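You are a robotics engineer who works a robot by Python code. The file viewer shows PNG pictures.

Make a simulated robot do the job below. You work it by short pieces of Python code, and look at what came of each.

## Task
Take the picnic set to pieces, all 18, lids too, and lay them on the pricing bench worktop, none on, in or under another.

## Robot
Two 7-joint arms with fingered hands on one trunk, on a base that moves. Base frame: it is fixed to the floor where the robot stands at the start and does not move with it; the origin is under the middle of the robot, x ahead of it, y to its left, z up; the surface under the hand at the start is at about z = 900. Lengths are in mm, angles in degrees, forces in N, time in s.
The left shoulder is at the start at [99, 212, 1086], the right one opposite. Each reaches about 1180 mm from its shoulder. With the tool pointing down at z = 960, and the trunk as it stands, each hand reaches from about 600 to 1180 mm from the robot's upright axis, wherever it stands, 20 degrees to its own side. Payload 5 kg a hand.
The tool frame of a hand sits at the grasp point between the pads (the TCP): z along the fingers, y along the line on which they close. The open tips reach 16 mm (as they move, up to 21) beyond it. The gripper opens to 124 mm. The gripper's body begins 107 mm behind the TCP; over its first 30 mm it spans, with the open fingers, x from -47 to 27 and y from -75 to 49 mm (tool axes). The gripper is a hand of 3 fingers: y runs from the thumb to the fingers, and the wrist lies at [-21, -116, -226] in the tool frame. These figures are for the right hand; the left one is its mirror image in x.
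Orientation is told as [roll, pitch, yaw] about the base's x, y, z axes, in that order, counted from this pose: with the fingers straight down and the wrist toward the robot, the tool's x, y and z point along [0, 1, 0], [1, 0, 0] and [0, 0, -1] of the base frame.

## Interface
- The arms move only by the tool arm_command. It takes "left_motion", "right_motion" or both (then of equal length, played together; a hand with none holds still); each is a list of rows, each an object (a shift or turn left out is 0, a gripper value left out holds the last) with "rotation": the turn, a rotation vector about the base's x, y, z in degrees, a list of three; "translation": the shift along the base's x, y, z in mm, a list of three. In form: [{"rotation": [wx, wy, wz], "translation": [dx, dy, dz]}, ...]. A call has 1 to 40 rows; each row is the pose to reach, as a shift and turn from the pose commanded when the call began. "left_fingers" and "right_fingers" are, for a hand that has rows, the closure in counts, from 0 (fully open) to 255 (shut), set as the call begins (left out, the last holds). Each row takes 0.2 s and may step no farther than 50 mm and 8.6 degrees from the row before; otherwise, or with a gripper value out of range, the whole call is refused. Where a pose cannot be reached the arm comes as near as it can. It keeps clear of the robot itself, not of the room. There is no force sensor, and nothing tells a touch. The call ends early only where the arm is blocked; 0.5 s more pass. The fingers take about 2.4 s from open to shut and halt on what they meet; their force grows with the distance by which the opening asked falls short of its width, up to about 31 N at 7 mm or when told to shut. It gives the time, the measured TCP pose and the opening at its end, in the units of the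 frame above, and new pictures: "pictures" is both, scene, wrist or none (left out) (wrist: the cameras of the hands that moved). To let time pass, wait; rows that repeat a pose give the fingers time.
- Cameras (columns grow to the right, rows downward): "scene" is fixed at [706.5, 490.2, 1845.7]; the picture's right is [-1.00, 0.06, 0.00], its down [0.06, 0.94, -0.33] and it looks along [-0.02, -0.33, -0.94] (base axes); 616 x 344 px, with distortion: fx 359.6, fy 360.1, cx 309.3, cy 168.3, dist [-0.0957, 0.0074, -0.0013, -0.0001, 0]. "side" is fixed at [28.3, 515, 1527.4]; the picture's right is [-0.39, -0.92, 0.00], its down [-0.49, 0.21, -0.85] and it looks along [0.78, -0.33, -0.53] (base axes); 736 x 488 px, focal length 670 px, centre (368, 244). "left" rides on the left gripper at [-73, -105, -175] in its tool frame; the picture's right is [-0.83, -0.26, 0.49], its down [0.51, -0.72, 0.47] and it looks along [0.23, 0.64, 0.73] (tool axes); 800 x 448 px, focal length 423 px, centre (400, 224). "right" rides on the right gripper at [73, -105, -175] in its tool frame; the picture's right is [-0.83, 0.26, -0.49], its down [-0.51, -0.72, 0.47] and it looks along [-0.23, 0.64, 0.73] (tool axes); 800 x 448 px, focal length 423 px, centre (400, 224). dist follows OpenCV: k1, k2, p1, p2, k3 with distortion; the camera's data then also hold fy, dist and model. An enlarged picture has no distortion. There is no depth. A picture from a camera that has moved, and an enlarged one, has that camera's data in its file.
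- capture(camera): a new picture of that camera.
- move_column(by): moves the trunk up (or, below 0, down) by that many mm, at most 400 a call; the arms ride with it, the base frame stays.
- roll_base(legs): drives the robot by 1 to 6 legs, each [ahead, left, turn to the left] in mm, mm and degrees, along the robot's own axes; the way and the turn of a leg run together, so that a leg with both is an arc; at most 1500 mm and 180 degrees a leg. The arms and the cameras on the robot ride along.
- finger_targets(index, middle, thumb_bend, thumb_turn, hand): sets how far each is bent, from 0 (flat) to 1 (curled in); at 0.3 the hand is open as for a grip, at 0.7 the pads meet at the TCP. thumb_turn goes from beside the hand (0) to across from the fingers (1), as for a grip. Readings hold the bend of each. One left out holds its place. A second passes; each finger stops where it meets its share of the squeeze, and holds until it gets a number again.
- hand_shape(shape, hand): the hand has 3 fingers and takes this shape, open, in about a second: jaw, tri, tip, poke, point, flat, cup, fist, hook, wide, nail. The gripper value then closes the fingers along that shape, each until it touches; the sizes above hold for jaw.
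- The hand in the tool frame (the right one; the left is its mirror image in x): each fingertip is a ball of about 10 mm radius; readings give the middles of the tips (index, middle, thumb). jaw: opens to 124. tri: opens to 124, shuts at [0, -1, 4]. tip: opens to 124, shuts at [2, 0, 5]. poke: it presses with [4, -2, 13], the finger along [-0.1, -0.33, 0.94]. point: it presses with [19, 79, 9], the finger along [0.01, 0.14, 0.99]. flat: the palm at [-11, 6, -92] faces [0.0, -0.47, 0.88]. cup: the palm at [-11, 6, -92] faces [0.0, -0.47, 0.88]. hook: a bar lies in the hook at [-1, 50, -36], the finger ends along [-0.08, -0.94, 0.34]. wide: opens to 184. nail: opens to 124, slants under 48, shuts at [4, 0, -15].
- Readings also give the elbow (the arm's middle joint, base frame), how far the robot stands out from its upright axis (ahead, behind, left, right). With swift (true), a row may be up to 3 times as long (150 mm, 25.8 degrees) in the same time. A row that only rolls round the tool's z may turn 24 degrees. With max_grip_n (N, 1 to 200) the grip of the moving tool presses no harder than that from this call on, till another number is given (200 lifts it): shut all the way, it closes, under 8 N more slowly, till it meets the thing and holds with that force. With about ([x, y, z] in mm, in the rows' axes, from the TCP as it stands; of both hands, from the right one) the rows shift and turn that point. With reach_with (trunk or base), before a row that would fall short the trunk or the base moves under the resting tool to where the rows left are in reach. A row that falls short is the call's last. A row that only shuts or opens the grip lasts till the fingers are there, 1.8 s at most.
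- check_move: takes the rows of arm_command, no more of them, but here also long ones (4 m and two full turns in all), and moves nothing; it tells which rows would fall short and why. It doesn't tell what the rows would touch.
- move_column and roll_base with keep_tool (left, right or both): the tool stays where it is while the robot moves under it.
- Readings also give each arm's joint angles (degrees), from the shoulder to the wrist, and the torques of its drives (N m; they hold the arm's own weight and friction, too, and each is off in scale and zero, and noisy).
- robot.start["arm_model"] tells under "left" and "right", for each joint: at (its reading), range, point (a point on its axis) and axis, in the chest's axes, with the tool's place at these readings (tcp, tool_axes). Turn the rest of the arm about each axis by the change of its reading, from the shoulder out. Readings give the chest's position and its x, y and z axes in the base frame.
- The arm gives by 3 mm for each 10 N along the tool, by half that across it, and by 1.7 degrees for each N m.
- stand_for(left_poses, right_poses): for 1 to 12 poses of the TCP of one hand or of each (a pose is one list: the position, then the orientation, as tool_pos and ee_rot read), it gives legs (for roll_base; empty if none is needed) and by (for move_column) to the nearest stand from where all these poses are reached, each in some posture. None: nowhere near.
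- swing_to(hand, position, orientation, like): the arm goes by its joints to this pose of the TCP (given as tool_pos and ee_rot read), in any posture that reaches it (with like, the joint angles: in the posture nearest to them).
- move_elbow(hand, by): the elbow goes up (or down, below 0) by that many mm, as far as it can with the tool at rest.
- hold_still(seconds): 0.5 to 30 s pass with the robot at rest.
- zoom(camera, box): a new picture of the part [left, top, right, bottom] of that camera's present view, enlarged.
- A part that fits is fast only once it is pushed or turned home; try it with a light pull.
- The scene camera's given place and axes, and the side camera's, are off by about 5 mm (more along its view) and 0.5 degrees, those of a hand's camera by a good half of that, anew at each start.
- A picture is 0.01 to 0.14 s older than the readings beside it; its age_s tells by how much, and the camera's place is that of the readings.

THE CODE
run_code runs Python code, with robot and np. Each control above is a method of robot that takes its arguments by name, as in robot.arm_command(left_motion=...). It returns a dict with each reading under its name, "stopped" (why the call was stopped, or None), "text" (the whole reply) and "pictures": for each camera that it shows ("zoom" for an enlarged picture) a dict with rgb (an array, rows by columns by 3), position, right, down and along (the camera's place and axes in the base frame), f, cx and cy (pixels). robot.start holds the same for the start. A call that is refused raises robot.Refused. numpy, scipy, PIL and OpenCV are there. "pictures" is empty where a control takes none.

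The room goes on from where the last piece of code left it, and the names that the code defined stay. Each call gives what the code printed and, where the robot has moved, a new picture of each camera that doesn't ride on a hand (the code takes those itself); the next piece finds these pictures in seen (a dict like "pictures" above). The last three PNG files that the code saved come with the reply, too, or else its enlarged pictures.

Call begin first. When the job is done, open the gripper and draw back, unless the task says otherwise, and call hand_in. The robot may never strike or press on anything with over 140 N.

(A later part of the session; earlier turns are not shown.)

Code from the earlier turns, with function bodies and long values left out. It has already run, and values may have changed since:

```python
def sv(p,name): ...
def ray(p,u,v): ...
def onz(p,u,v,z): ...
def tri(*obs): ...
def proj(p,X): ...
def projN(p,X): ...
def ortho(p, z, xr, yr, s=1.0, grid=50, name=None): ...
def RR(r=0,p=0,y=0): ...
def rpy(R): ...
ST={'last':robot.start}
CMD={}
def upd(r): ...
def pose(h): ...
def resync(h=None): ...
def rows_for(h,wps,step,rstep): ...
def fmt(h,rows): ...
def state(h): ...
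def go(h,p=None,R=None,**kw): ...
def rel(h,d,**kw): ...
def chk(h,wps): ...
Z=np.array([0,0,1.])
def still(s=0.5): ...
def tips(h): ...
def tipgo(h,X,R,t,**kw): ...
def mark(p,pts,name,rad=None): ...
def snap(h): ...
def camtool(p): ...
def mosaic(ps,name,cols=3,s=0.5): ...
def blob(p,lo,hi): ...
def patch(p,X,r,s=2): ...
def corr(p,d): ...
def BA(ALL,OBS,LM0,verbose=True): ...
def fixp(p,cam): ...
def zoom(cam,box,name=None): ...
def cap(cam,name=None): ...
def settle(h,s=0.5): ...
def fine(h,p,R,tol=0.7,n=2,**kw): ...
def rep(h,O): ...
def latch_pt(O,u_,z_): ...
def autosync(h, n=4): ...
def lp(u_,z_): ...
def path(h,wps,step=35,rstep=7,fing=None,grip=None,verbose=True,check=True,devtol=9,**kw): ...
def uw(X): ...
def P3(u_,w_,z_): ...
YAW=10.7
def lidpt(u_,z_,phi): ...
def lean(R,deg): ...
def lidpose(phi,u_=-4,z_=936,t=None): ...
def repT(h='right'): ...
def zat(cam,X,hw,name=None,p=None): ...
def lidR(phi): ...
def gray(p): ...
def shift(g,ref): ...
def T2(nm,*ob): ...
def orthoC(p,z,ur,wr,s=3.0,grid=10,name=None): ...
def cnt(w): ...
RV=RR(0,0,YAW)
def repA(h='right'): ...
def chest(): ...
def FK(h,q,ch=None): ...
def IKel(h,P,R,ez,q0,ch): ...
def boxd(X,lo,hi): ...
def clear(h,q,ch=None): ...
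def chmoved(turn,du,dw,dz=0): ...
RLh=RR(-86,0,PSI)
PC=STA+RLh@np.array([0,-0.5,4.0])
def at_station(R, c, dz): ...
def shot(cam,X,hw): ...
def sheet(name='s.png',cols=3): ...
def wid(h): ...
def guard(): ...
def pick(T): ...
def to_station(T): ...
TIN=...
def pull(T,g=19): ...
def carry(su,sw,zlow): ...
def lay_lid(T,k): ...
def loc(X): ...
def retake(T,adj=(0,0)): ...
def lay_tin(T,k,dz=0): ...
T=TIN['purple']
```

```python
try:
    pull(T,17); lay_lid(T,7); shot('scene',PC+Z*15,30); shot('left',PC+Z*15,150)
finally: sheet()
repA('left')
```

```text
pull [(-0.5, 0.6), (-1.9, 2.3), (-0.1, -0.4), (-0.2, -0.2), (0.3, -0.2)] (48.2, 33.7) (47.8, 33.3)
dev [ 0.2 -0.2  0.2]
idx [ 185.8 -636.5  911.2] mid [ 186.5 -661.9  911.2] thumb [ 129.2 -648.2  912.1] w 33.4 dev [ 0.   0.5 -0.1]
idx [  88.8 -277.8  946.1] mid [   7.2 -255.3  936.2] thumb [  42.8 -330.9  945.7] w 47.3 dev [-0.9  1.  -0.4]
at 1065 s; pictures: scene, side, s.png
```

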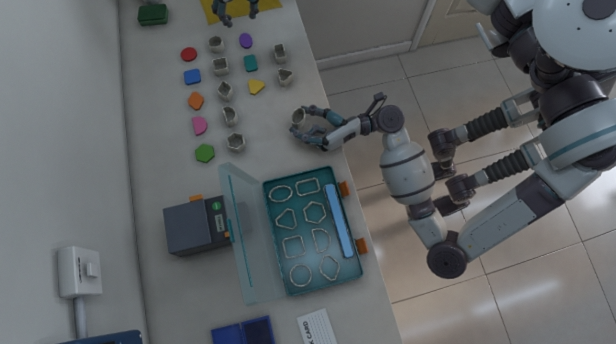

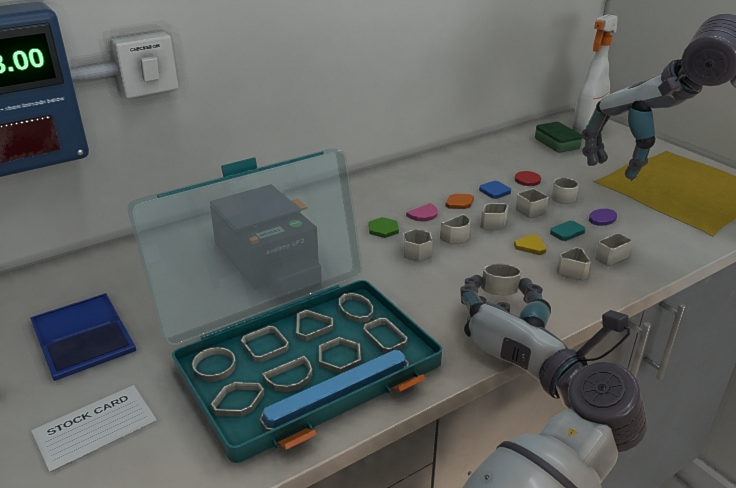

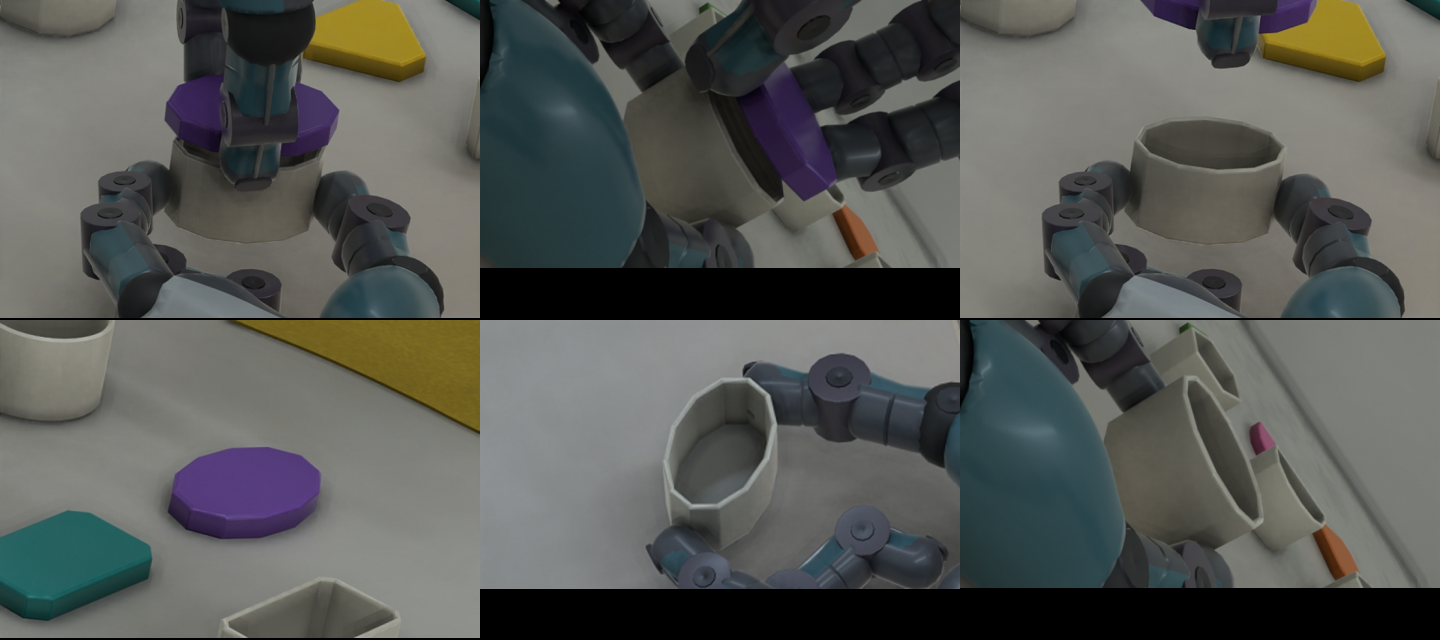

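```python
try:
    retake(T); lay_tin(T,7,0.7)
finally: sheet('s1.png')
path('right',[(P3(65,-650,1050),RV),(P3(100,-300,1060),RV),(P3(60,-120,1040),RR(0,15,YAW+20))],step=35,fing=cnt(40),verbose=False); guard(); still(1)
RF=cap('right','r.png')
SB=zoom('side',[230,330,450,476],'z1.png'); CB=zoom('scene',[250,160,385,300])
```

```text
sync [0.9 0.6 0.9]
idx [ 101.2 -316.2  959.9] mid [  86.  -334.7  960. ] thumb [  41.2 -282.   961.2] w 48.6 dev [-0.5 -0.8 -0.7]
idx [  93.7 -309.   959.8] mid [  78.6 -328.9  959.2] thumb [  46.6 -286.4  961.3] w 29.6 dev [-0.3 -0.9 -0.7]
idx [  88.7 -277.7  946.3] mid [   7.1 -255.2  936.3] thumb [  42.6 -330.8  945.9] w 47.4 dev [-1.1  1.1 -0.2]
dev [-0.3 -1.5 -0.7]
idx [  87.  -638.1  924.6] mid [  88.  -663.2  925. ] thumb [  37.  -649.8  925.4] w 29.3 dev [-1.2 -0.1 -0.8]
at 1098 s; pictures: scene, side, s1.png, r.png, z1.png
```

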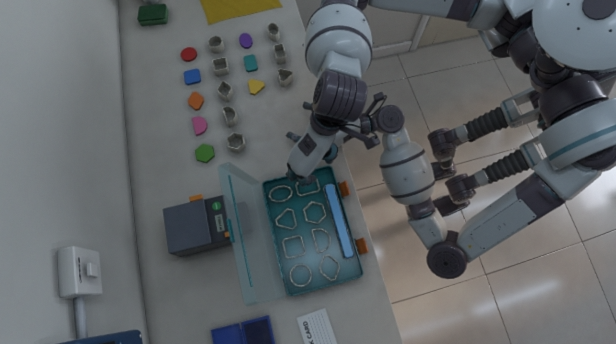

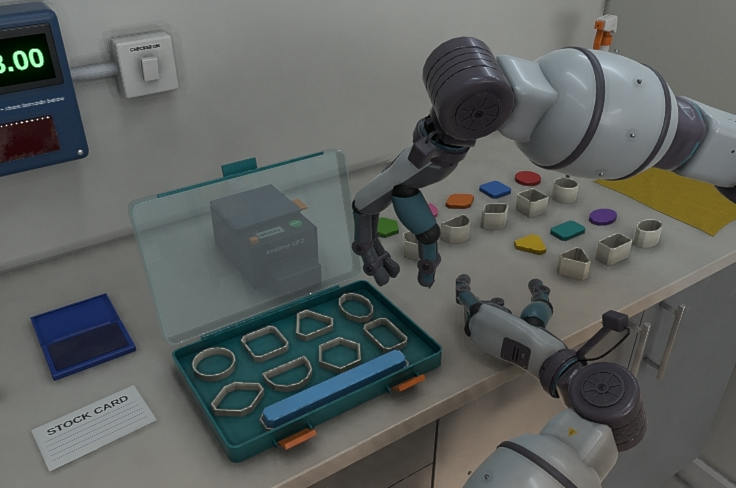

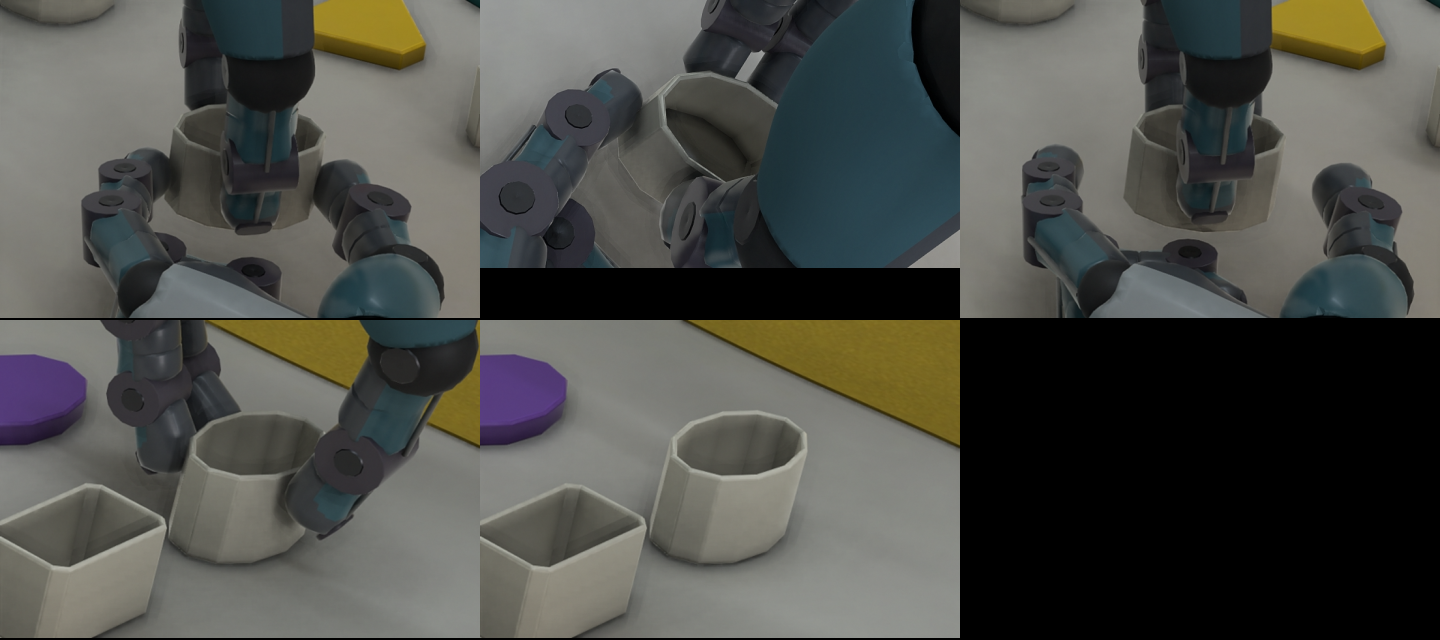

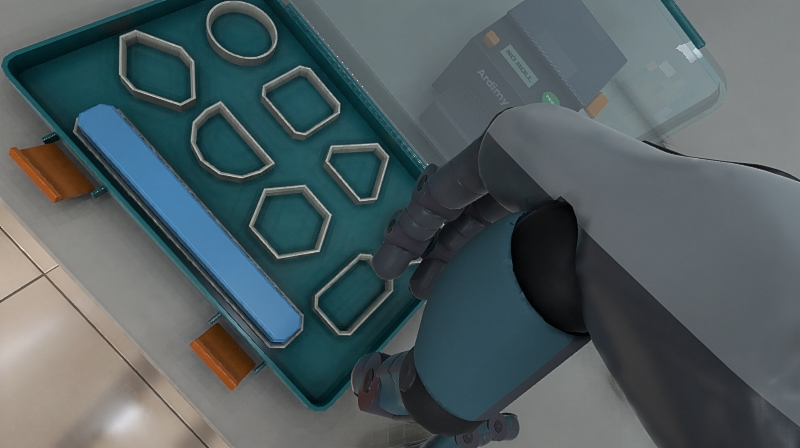

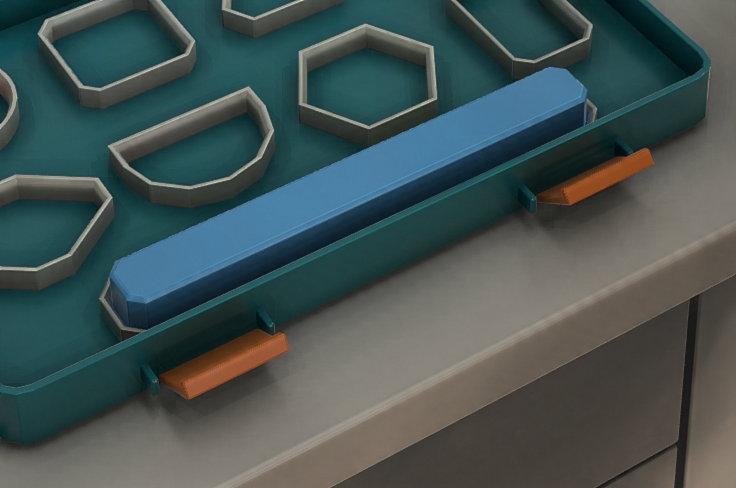

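```python
RG=zoom('right',[200,260,380,420],'z1.png')
SG=zoom('side',[370,335,450,395],'z2.png')
CG=zoom('scene',[315,160,365,205],'z3.png')
```

```text
at 1098 s; pictures: z1.png, z2.png, z3.png
```

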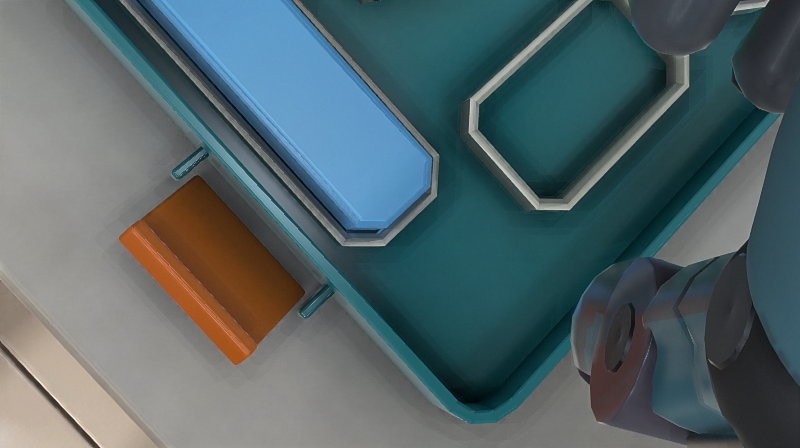

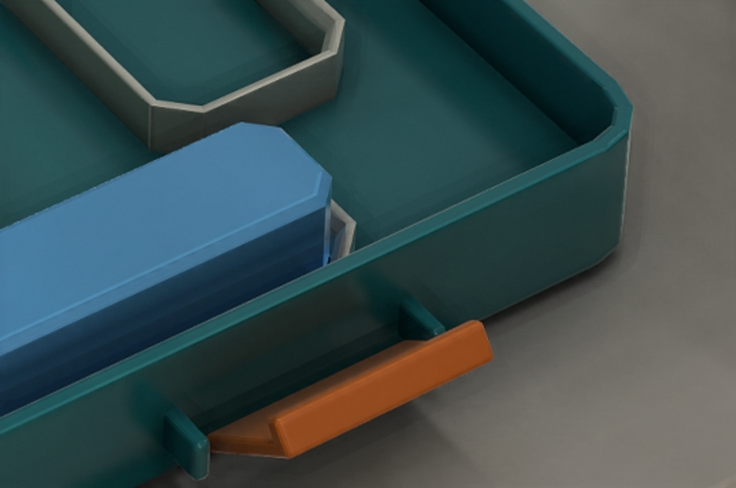

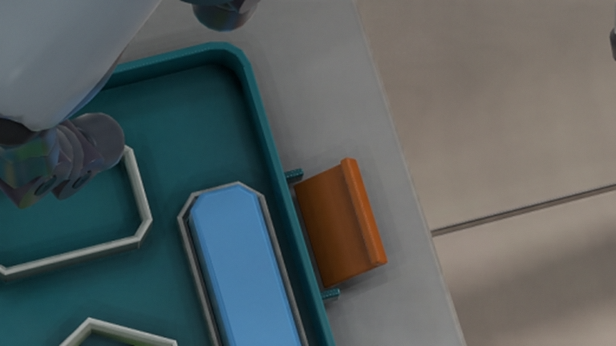

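```python
T2('pack front corner',(RG,348,229),(SG,327,201),(CG,256,194))
T2('pack end front',(RG,387,228),(SG,331,178),(CG,238,184))
T2('pack end back',(RG,431,189),(SG,281,128),(CG,201,195))
T2('pack back',(RG,431,154),(SG,243,123),(CG,190,213))
T2('rim corner outer',(RG,466,422),(SG,628,133),(CG,243,53))
T2('rim corner inner',(RG,470,404),(SG,612,127),(CG,233,66))
T2('collar',(RG,383,242),(SG,352,224),(CG,240,184))
T2('teal collar top',(RG,472,136),(SG,203,110),(CG,138,240))
T2('teal collar bot',(RG,465,141),(SG,203,148))
for z_ in (934,938): orthoC(CB,z_,(0,70),(-120,120),5,10,f'o{z_}.png')
```

```text
pack front corner [ 19.2 -94.5 931.9] [1.4, 0.7, 1.3]
pack end front [  25.2 -100.3  930. ] [0.3, 0.1, 0.3]
pack end back [  39.  -100.3  930.3] [0.2, 0.2, 0.4]
pack back [ 44.2 -94.8 930.2] [1.0, 1.4, 0.5]
rim corner outer [   9.4 -148.4  927.7] [0.6, 0.7, 0.5]
rim corner inner [  13.1 -146.4  926.3] [0.7, 2.2, 2.0]
collar [  23.3 -103.1  920.2] [0.5, 0.5, 0.0]
teal collar top [ 61.  -97.7 916.5] [2.7, 3.3, 5.0]
teal collar bot [ 57.3 -98.6 913.3] [0.4, 0.4]
at 1098 s; pictures: o934.png, o938.png
```

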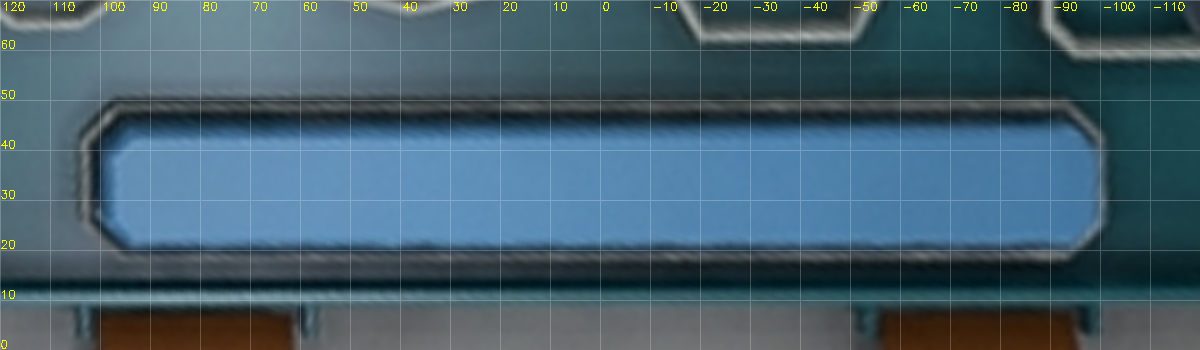

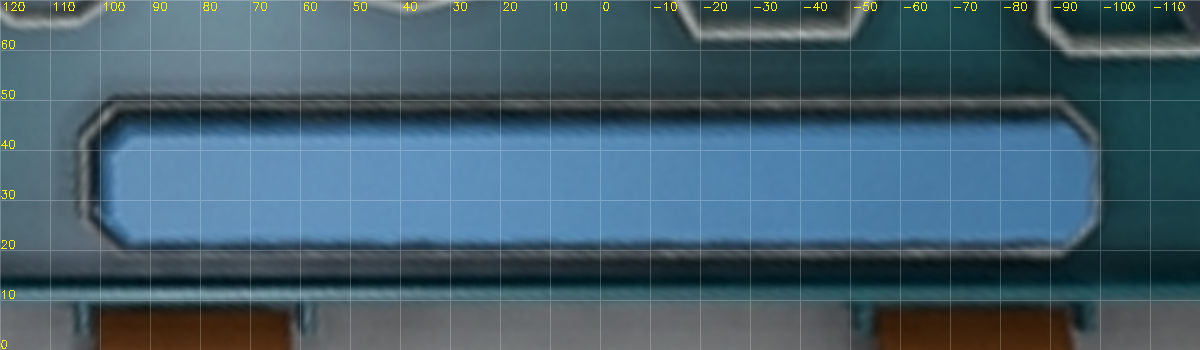

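```python
path('right',[(P3(100,-250,1090),RV),(P3(130,-480,1090),RV)],step=30,verbose=False)
for P,R in [(P3(65,-300,1000),RLh),(P3(65,-300,1050),RLh),(P3(65,-240,1070),RR(-84,0,57)),(P3(50,-170,1090),RR(-82,0,54)),(P3(30,-90,1100),RR(-78,0,48)),(P3(40,0,1110),RR(-60,0,32)),(P3(40,80,1100),RR(-35,0,18)),(P3(20,130,1070),RR(-10,0,YAW)),(P3(-20,135,1040),RV)]:
    go('left',P,R,step=18,rstep=4,verbose=False); q=ST['last']['left_joint angles']; c=clear('left',q); print(q,uw(ST['last']['left_elbow']),c)
    if min(c.values())<35: break
```

```text
[79.6, 18.1, -61.3, 122.5, -27.5, -83.9, 148.1] [-256.6  146.1  797.9] {'elb': 131, 'fore': 77, 'wr': 106}
[83.5, 16.7, -59.1, 123.9, -23.3, -87.4, 144.9] [-230.5  137.4  819.1] {'elb': 110, 'fore': 71, 'wr': 131}
[83.9, 25.2, -53.6, 129.3, -12.5, -83.3, 142.1] [-244.8  206.5  837.2] {'elb': 128, 'fore': 79, 'wr': 135}
[83.6, 35.1, -47.1, 135.1, -0.5, -80.0, 140.0] [-274.2  282.3  865. ] {'elb': 163, 'fore': 107, 'wr': 158}
[82.1, 50.8, -39.2, 138.5, 17.4, -68.7, 137.2] [-337.6  383.3  917.8] {'elb': 239, 'fore': 154, 'wr': 184}
[92.4, 67.6, -39.4, 127.2, 60.7, -53.2, 103.0] [-404.9  463.7 1027.5] {'elb': 304, 'fore': 221, 'wr': 221}
[102.7, 67.9, -42.5, 115.1, 82.3, -69.5, 63.3] [-395.5  460.4 1065.3] {'elb': 299, 'fore': 246, 'wr': 277}
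[108.3, 66.9, -47.5, 115.7, 75.6, -84.8, 47.2] [-385.7  459.6 1080.3] {'elb': 295, 'fore': 258, 'wr': 287}
[107.5, 69.1, -49.6, 123.7, 69.6, -89.5, 48.4] [-397.7  464.3 1078.3] {'elb': 311, 'fore': 259, 'wr': 273}
at 1116 s; pictures: scene, side
```

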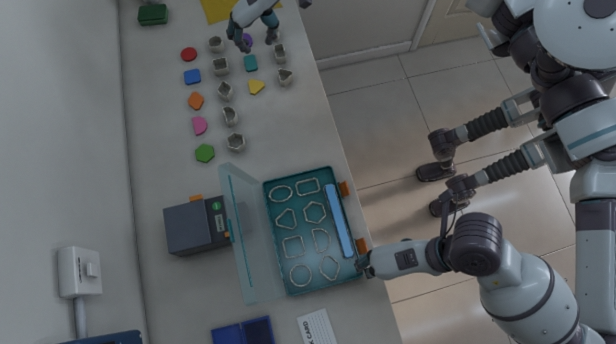

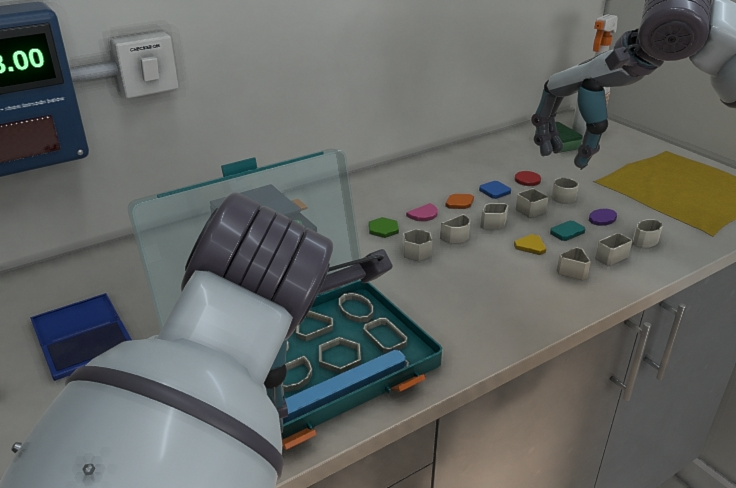

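```python
upd(robot.hand_shape(shape='point',hand='left')); upd(robot.hand_shape(shape='point',hand='right')); still(1.5)
print(ST['last']['left_fingertips'],ST['last']['right_fingertips'])
tL=np.array([-19.2,77.8,0.2]); tR=np.array([19.0,77.8,0.2])
def PL(u_,w_,z_): return P3(u_,w_,z_)-RV@tL
def PR(u_,w_,z_): return P3(u_,w_,z_)-RV@tR
def both(wps,step=8,check=True):
    # wps: list of (left pos, right pos); orientation RV
    rl=[];rr_=[]; a_,b_=CMD['left'][0],CMD['right'][0]
    for pl,pr in wps:
        n=int(max(1,np.ceil(max(np.linalg.norm(pl-a_),np.linalg.norm(pr-b_))/step-1e-6)))
        for i in range(1,n+1): rl.append((a_+(pl-a_)*i/n,RV)); rr_.append((b_+(pr-b_)*i/n,RV))
        a_,b_=pl,pr
    while rl:
        A={'left_motion':fmt('left',rl[:40]),'right_motion':fmt('right',rr_[:40])}
        t=robot.check_move(**A)['text']
        if not t.startswith('every row'): raise RuntimeError(t)
        r=upd(robot.arm_command(**A)); CMD['left']=rl[:40][-1]; CMD['right']=rr_[:40][-1]; rl,rr_=rl[40:],rr_[40:]
        if r['stopped']: print(r['text']); resync(); raise RuntimeError('stopped')
    guard()
def rep2(): print('L',uw(tips('left')[0]),ST['last']['left_fingertips'][0],(pose('left')[0]-CMD['left'][0]).round(1),'R',uw(tips('right')[0]),ST['last']['right_fingertips'][0],(pose('right')[0]-CMD['right'][0]).round(1))
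go('left',PL(32,120,1000),RV,step=15,verbose=False)
path('right',[(PR(100,-300,1060),RV),(PR(32,-120,1030),RV),(PR(32,-120,1000),RV)],step=25,verbose=False); guard()
both([(PL(32,118,955),PR(32,-118,955))]); still(); autosync('left',6); autosync('right',6); rep2()
A={'left_motion':fmt('left',[(PL(32,106,930),RV),(PL(32,106,960),RV),(PL(110,-189,960),RV),(PL(110,-189,918),RV)]),'right_motion':fmt('right',[(PR(32,-106,930),RV),(PR(32,-106,960),RV),(PR(110,-401,960),RV),(PR(110,-401,918),RV)])}
print(robot.check_move(**A)['text'])
cap('left','l.png'); cap('right','r.png');
```

```text
[[-18.8, 77.9, -0.3], [14.0, -9.2, -70.4], [-23.1, 37.3, -31.7]] [[19.6, 77.1, 0.0], [-13.4, -9.0, -70.2], [22.5, 37.2, -32.3]]
autosync left [-0.6  0.  -1. ] [-0.44 -0.08 -0.  ] sd [0.2 0.7 1.1]
autosync right [-0.6 -1.1 -1.5] [ 0.01 -0.05 -0.2 ] sd [0.5 0.5 0.7]
L [ 31.9 119.8 956.4] [-18.8, 77.9, -0.3] [0.1 1.3 1.7] R [  30.5 -119.6  952.8] [19.3, 77.1, 0.9] [ 0.  -0.6  0. ]
every row is in reach
left fingertips at the last pose, as now bent (base frame): [[725.0, 138.0, 919.0], [633.0, 154.0, 989.0], [685.0, 126.0, 951.0]]
right fingertips at the last pose, as now bent (base frame): [[763.0, -70.0, 919.0], [684.0, -118.0, 989.0], [723.0, -74.0, 951.0]]
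at 1134 s; pictures: scene, side, l.png, r.png
```

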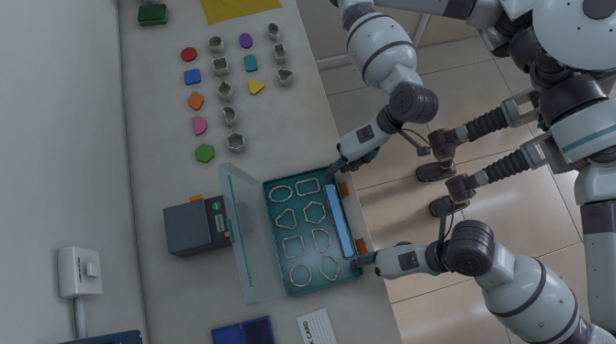

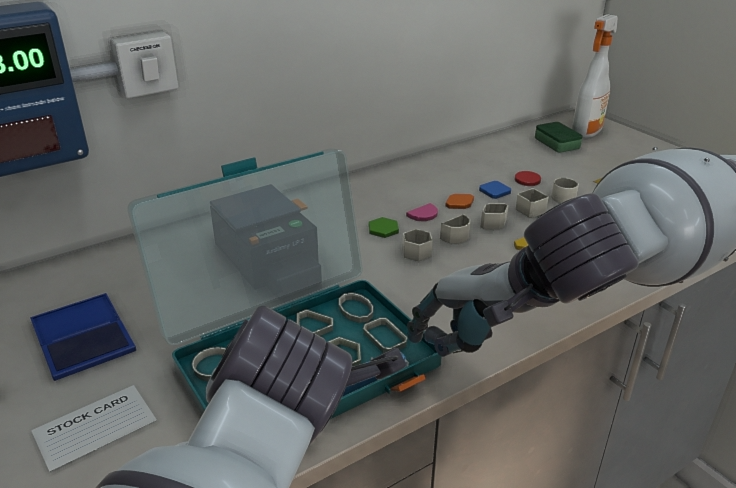

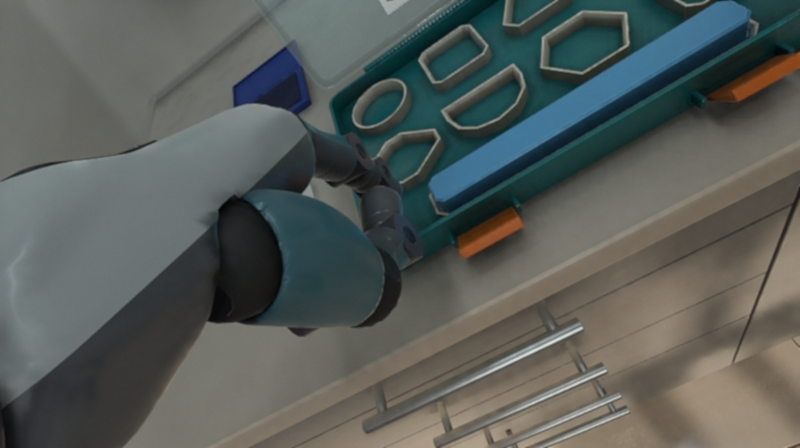

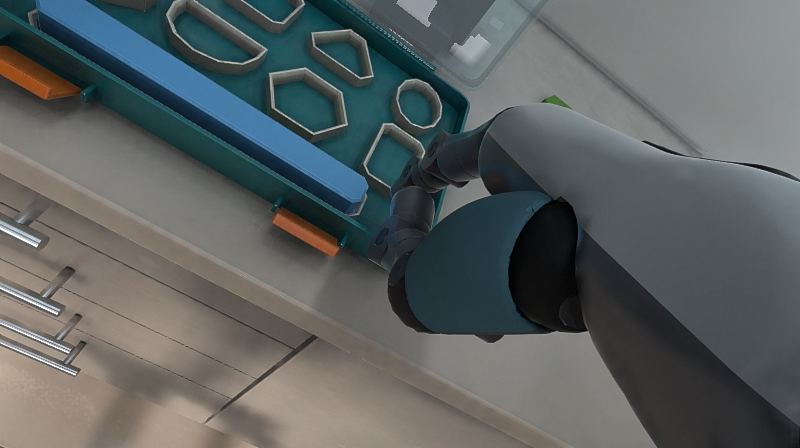

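```python
both([(PL(32,116,940),PR(32.5,-116,940))],step=5); both([(PL(32,116,929.5),PR(32.5,-116,930))],step=3); still(); rep2()
both([(PL(32,112,929.5),PR(32.5,-112,930))],step=2); still(); rep2()
def ends(n1='z1.png',n2='z2.png',c=(32,0,930)):
    zat('left',P3(c[0],c[1]-102,c[2]),60,n1); zat('right',P3(c[0],c[1]+102,c[2]),60,n2)
ends(); zat('scene',P3(32,0,930),70,'z3.png');
```

```text
L [ 33.4 117.3 929.7] [-18.8, 77.9, -0.3] [ 1.2  1.1 -0.6] R [  32.1 -115.4  930.1] [19.3, 77.1, 0.9] [ 0.4 -0.   0.8]
L [ 32.4 112.9 929.3] [-18.8, 77.9, -0.3] [ 0.2  0.5 -1. ] R [  31.7 -110.3  930.1] [19.3, 77.1, 0.9] [-0.2  1.   0.8]
at 1138 s; pictures: scene, side, z1.png, z2.png, z3.png
```

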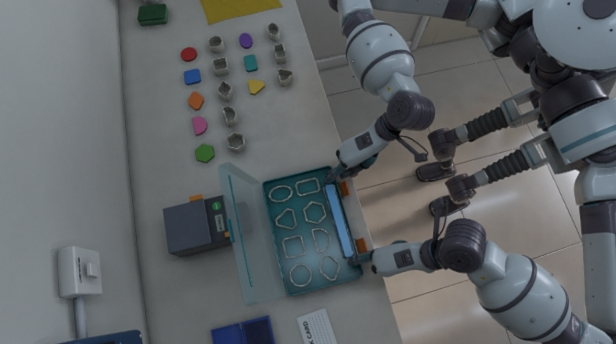

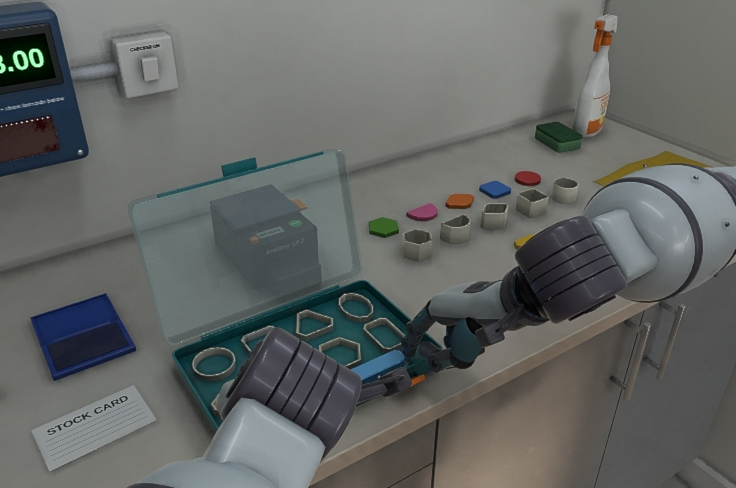

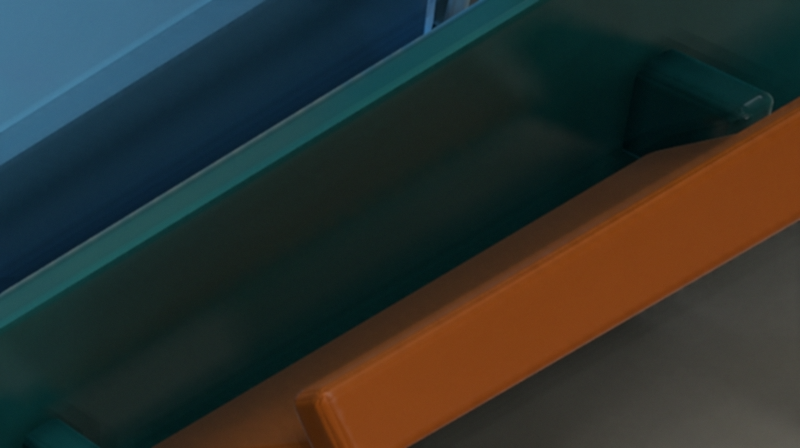

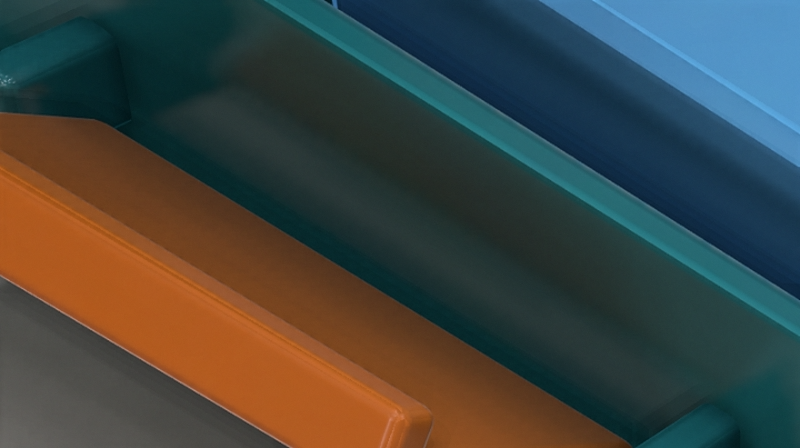

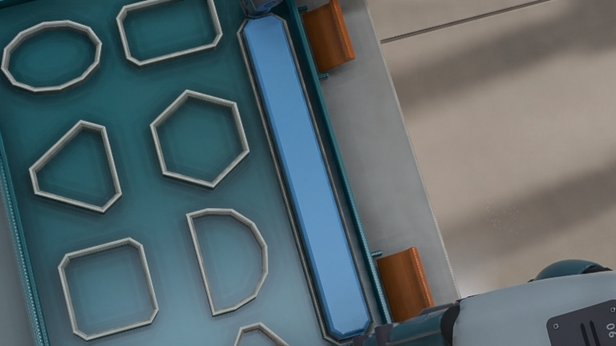

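```python
both([(PL(32,105,929.5),PR(32.5,-105.5,929.5))],step=1.5); still(); rep2()
shot('side',P3(32,-100,930),40); shot('scene',P3(32,-100,930),25); shot('scene',P3(32,100,930),25)
both([(PL(32,105,937.5),PR(32.5,-105.5,937.5))],step=1.5); still(); rep2()
shot('side',P3(32,-100,930),40); shot('right',P3(32,-40,930),200); shot('left',P3(32,40,930),200); sheet()
```

```text
L [ 32.1 107.8 931.3] [-18.3, 77.4, -0.7] [0.1 1.4 0.8] R [  32.7 -108.4  929.8] [17.7, 77.0, -0.3] [ 1.1 -1.  -0.2]
L [ 31.3 106.6 938.3] [-18.6, 75.7, 0.1] [1.1 0.6 0.5] R [  33.9 -107.4  938.4] [19.6, 78.2, -0.3] [ 1.2 -1.7  0.4]
at 1142 s; pictures: scene, side, s.png
```

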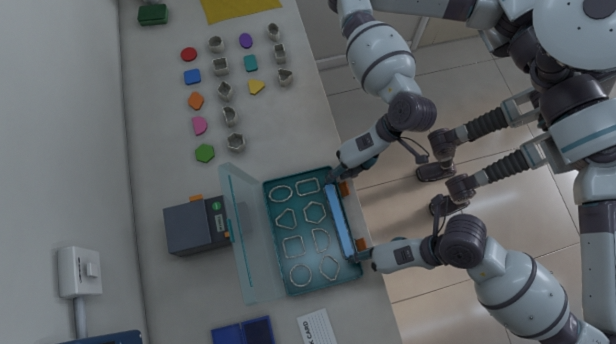

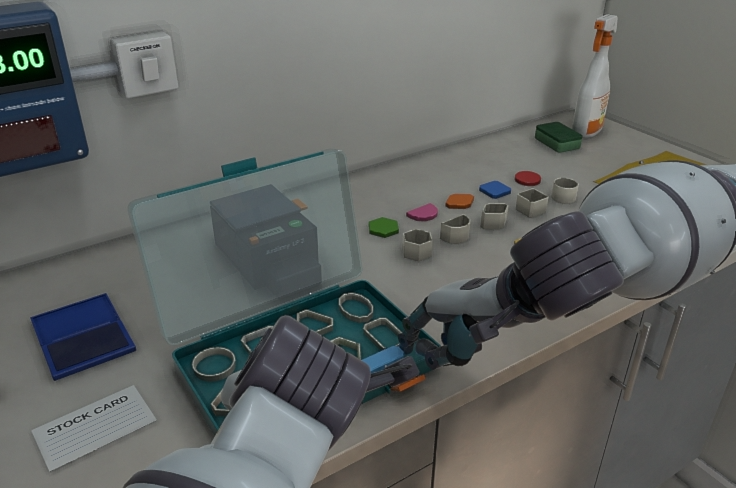

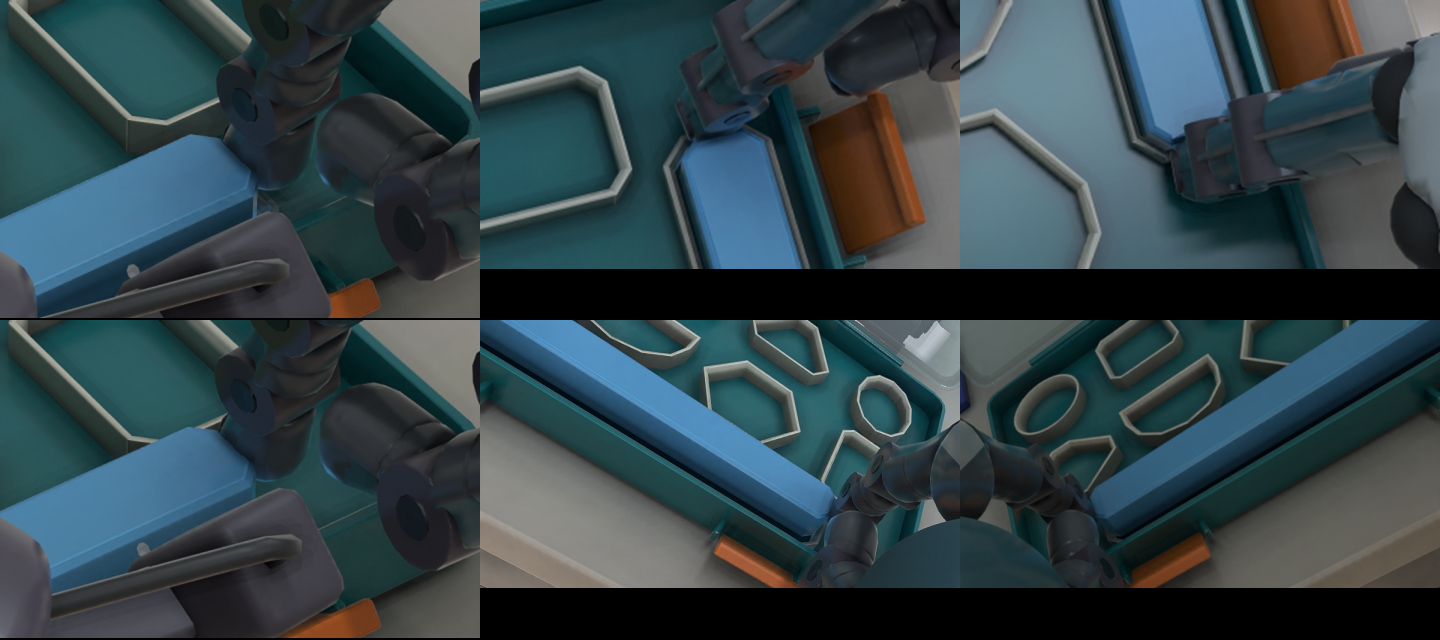

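```python
HL,HR=104.3,-104.8
def PK(u_,w_,z_): return PL(u_,w_+HL,z_),PR(u_+0.5,w_+HR,z_)
both([PK(32,0,940),PK(32,0,955)],step=3); still(); rep2()
shot('right',P3(32,-90,950),90); shot('left',P3(32,90,950),90); shot('side',P3(32,-100,950),40)
both([PK(110,0,955)],step=6); still(); rep2()
shot('right',P3(110,-90,950),90); shot('left',P3(110,90,950),90); shot('scene',P3(80,0,930),110); sheet()
```

```text
L [ 33.4 107.8 955.6] [-18.9, 77.7, 0.2] [0.8 2.5 0.4] R [  33.9 -106.4  955. ] [19.1, 77.9, 0.0] [ 1.3 -0.6 -0.2]
L [109.4 106.4 955.1] [-19.7, 77.6, 0.3] [-1.   1.6  0.1] R [ 111.4 -106.6  955.1] [19.5, 77.3, 0.2] [ 1.5 -1.4  0.1]
at 1148 s; pictures: scene, side, s.png
```

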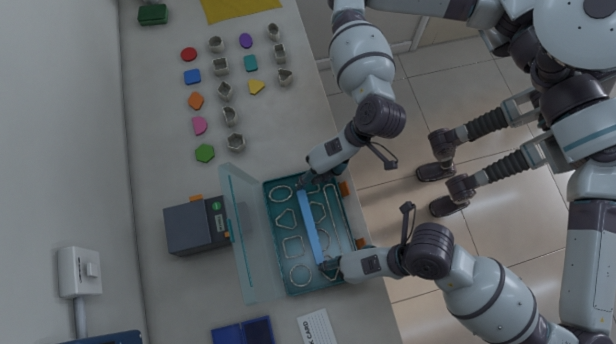

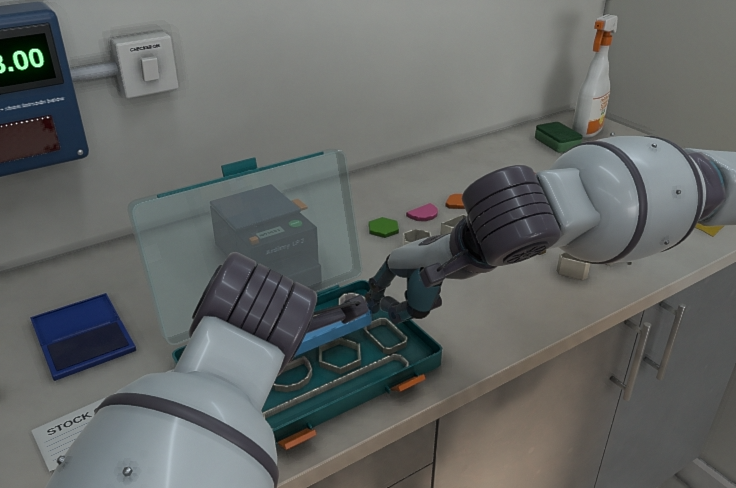

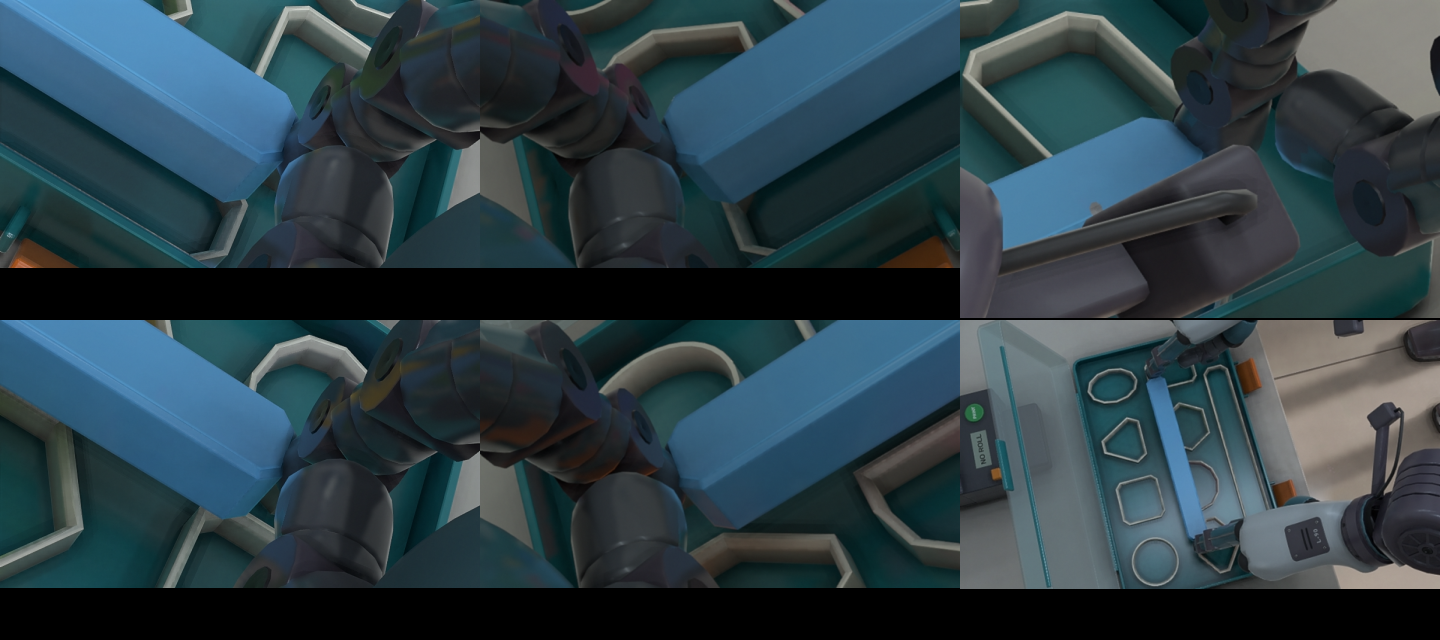

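```python
both([PK(110,-4,955),PK(110,-291,955),PK(110,-295,955)],step=8); rep2()
both([PK(110,-295,925)],step=4); rep2()
shot('right',P3(110,-385,920),90); shot('left',P3(110,-205,920),90); shot('side',P3(110,-295,920),110)
for z in (921,919,917.5):
    both([PK(110,-295,z)],step=2); rep2()
shot('right',P3(110,-385,915),90); shot('left',P3(110,-205,915),90); shot('scene',P3(110,-295,920),80); sheet()
```

```text
L [ 111.3 -188.7  955.7] [-19.7, 77.6, 0.3] [1.  2.1 0.6] R [ 112.5 -402.7  955.3] [18.6, 78.5, 0.2] [ 1.6 -1.7  0.2]
L [ 109.6 -188.9  925.1] [-19.7, 77.6, 0.3] [-0.6  1.4  0. ] R [ 110.7 -402.7  925.9] [18.6, 77.6, 0.1] [ 0.7 -1.8  0.7]
L [ 110.  -187.2  921.3] [-19.3, 78.2, -0.5] [-1.1  2.6 -0.6] R [ 111.1 -402.   922. ] [19.1, 78.0, 0.2] [ 0.6 -1.7  0.9]
L [ 110.5 -187.8  920.2] [-19.3, 78.2, -0.5] [-0.5  2.1  0.3] R [ 110.9 -403.8  921. ] [17.4, 78.1, 0.2] [ 0.3 -1.7  1.9]
L [ 107.7 -187.4  919.5] [-18.9, 76.1, -0.5] [-1.1  2.2  0.9] R [ 111.3 -401.5  918.7] [19.6, 77.0, 0.4] [ 1.8 -1.4  1.1]
at 1160 s; pictures: scene, side, s.png
```

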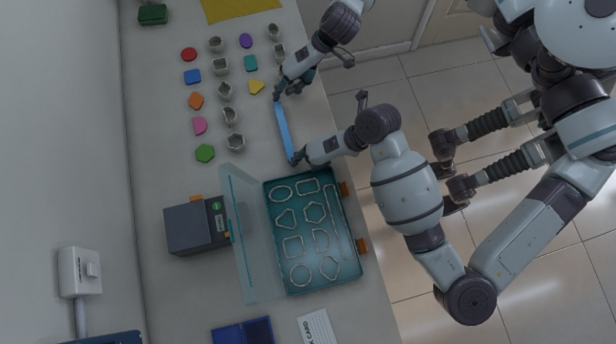

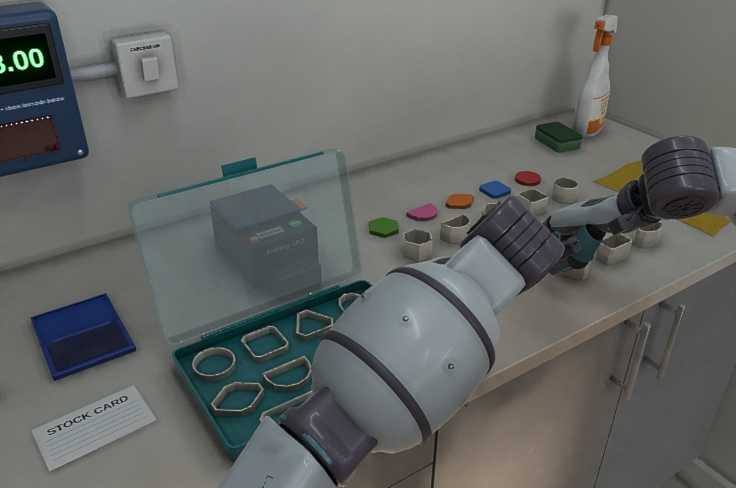

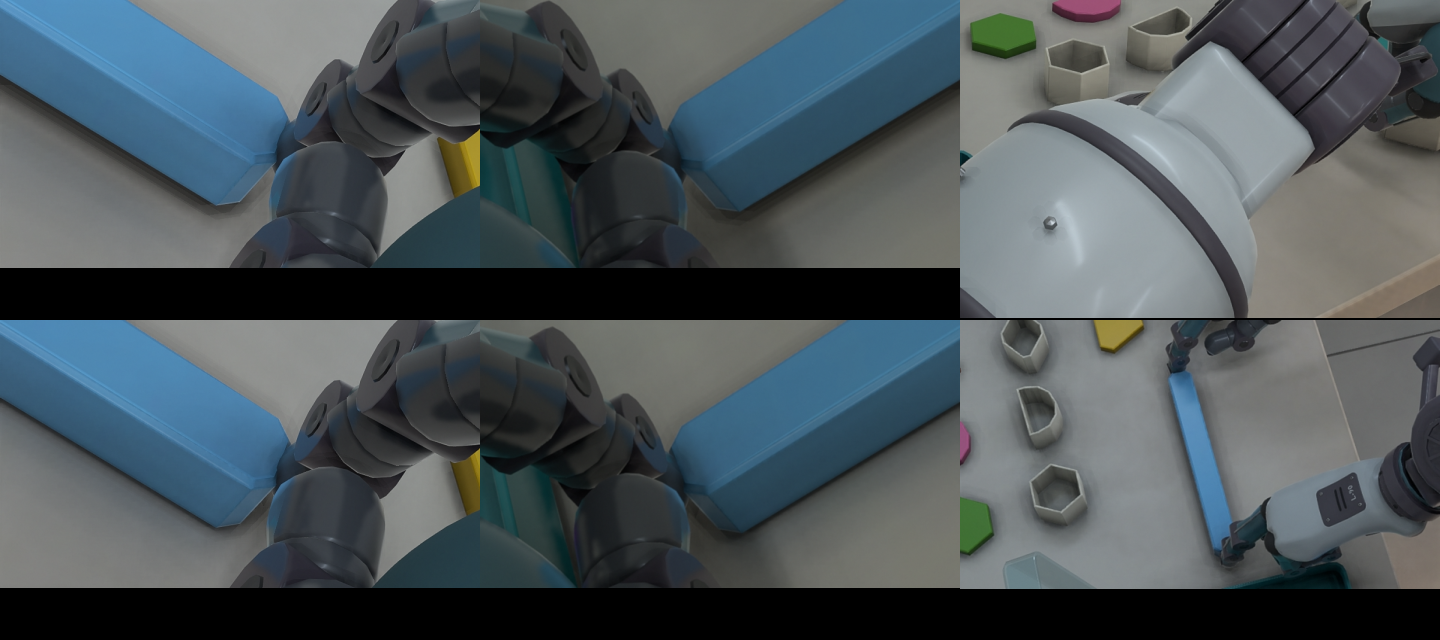

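```python
both([(PL(110,-295+113,919),PR(110.5,-295-113.5,919))],step=2); rep2()
both([(PL(110,-182,960),PR(110.5,-408.5,960))],step=6)
both([(PL(100,-170,1060),PR(110,-420,1060))],step=20)
path('left',[(P3(30,60,1090),RV),(P3(40,290,1110),RR(0,0,-10))],step=30,verbose=False); guard()
upd(robot.hand_shape(shape='jaw',hand='left')); upd(robot.hand_shape(shape='jaw',hand='right')); still(1)
zoom('side',[165,270,455,470],'z1.png'); zoom('scene',[250,160,385,300],'z2.png'); cap('left','l.png');
```

```text
L [ 111.3 -182.5  921.4] [-19.4, 77.9, -0.6] [ 1.3 -0.1  1.3] R [ 110.3 -406.2  919.8] [19.6, 77.0, 0.4] [0.3 1.5 0.9]
at 1174 s; pictures: scene, side, z1.png, z2.png, l.png
```

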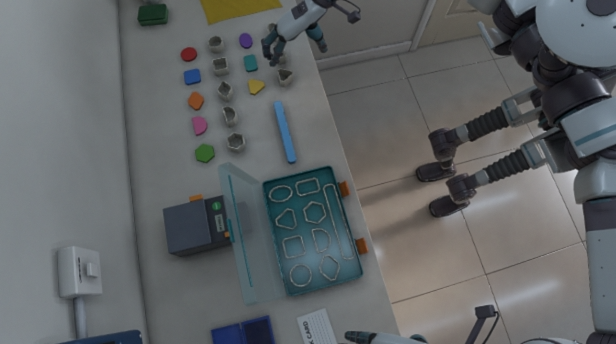

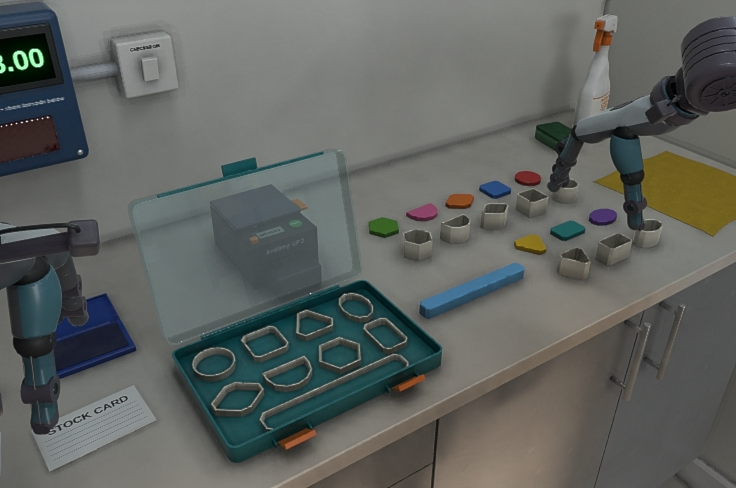

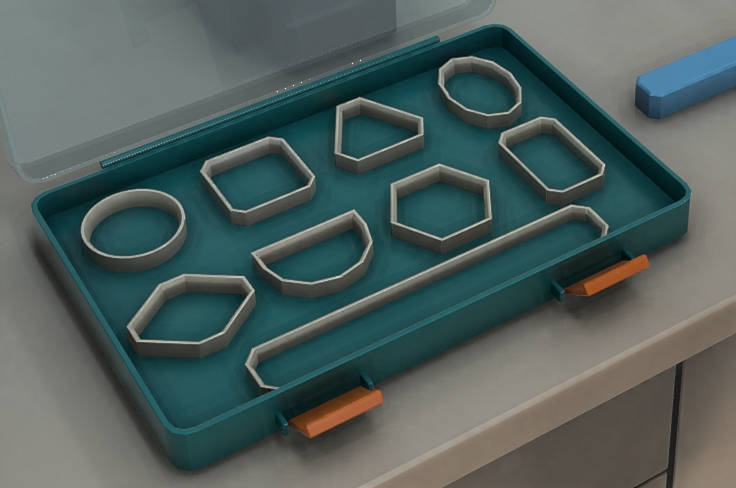

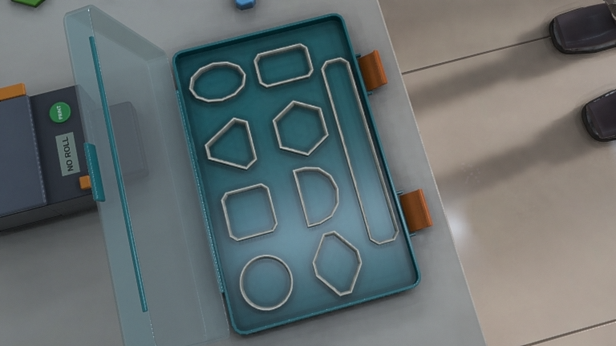

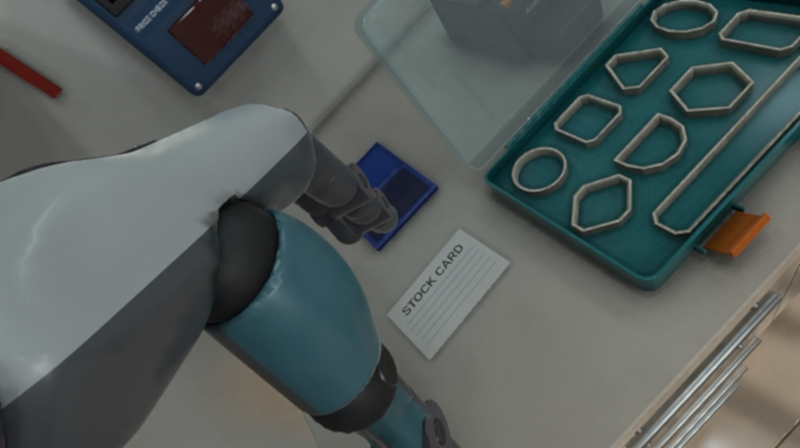

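```python
resync('right')
go('right',P3(90,-400,1010),RR(0,-10,YAW+10),step=20,verbose=False); guard(); still(1)
zat('right',P3(110,-240,910),130,'z1.png')
zat('side',P3(110,-295,910),65,'z2.png')
zat('left',P3(180,130,915),90,'z3.png');
```

```text
at 1181 s; pictures: scene, side, z1.png, z2.png, z3.png
```

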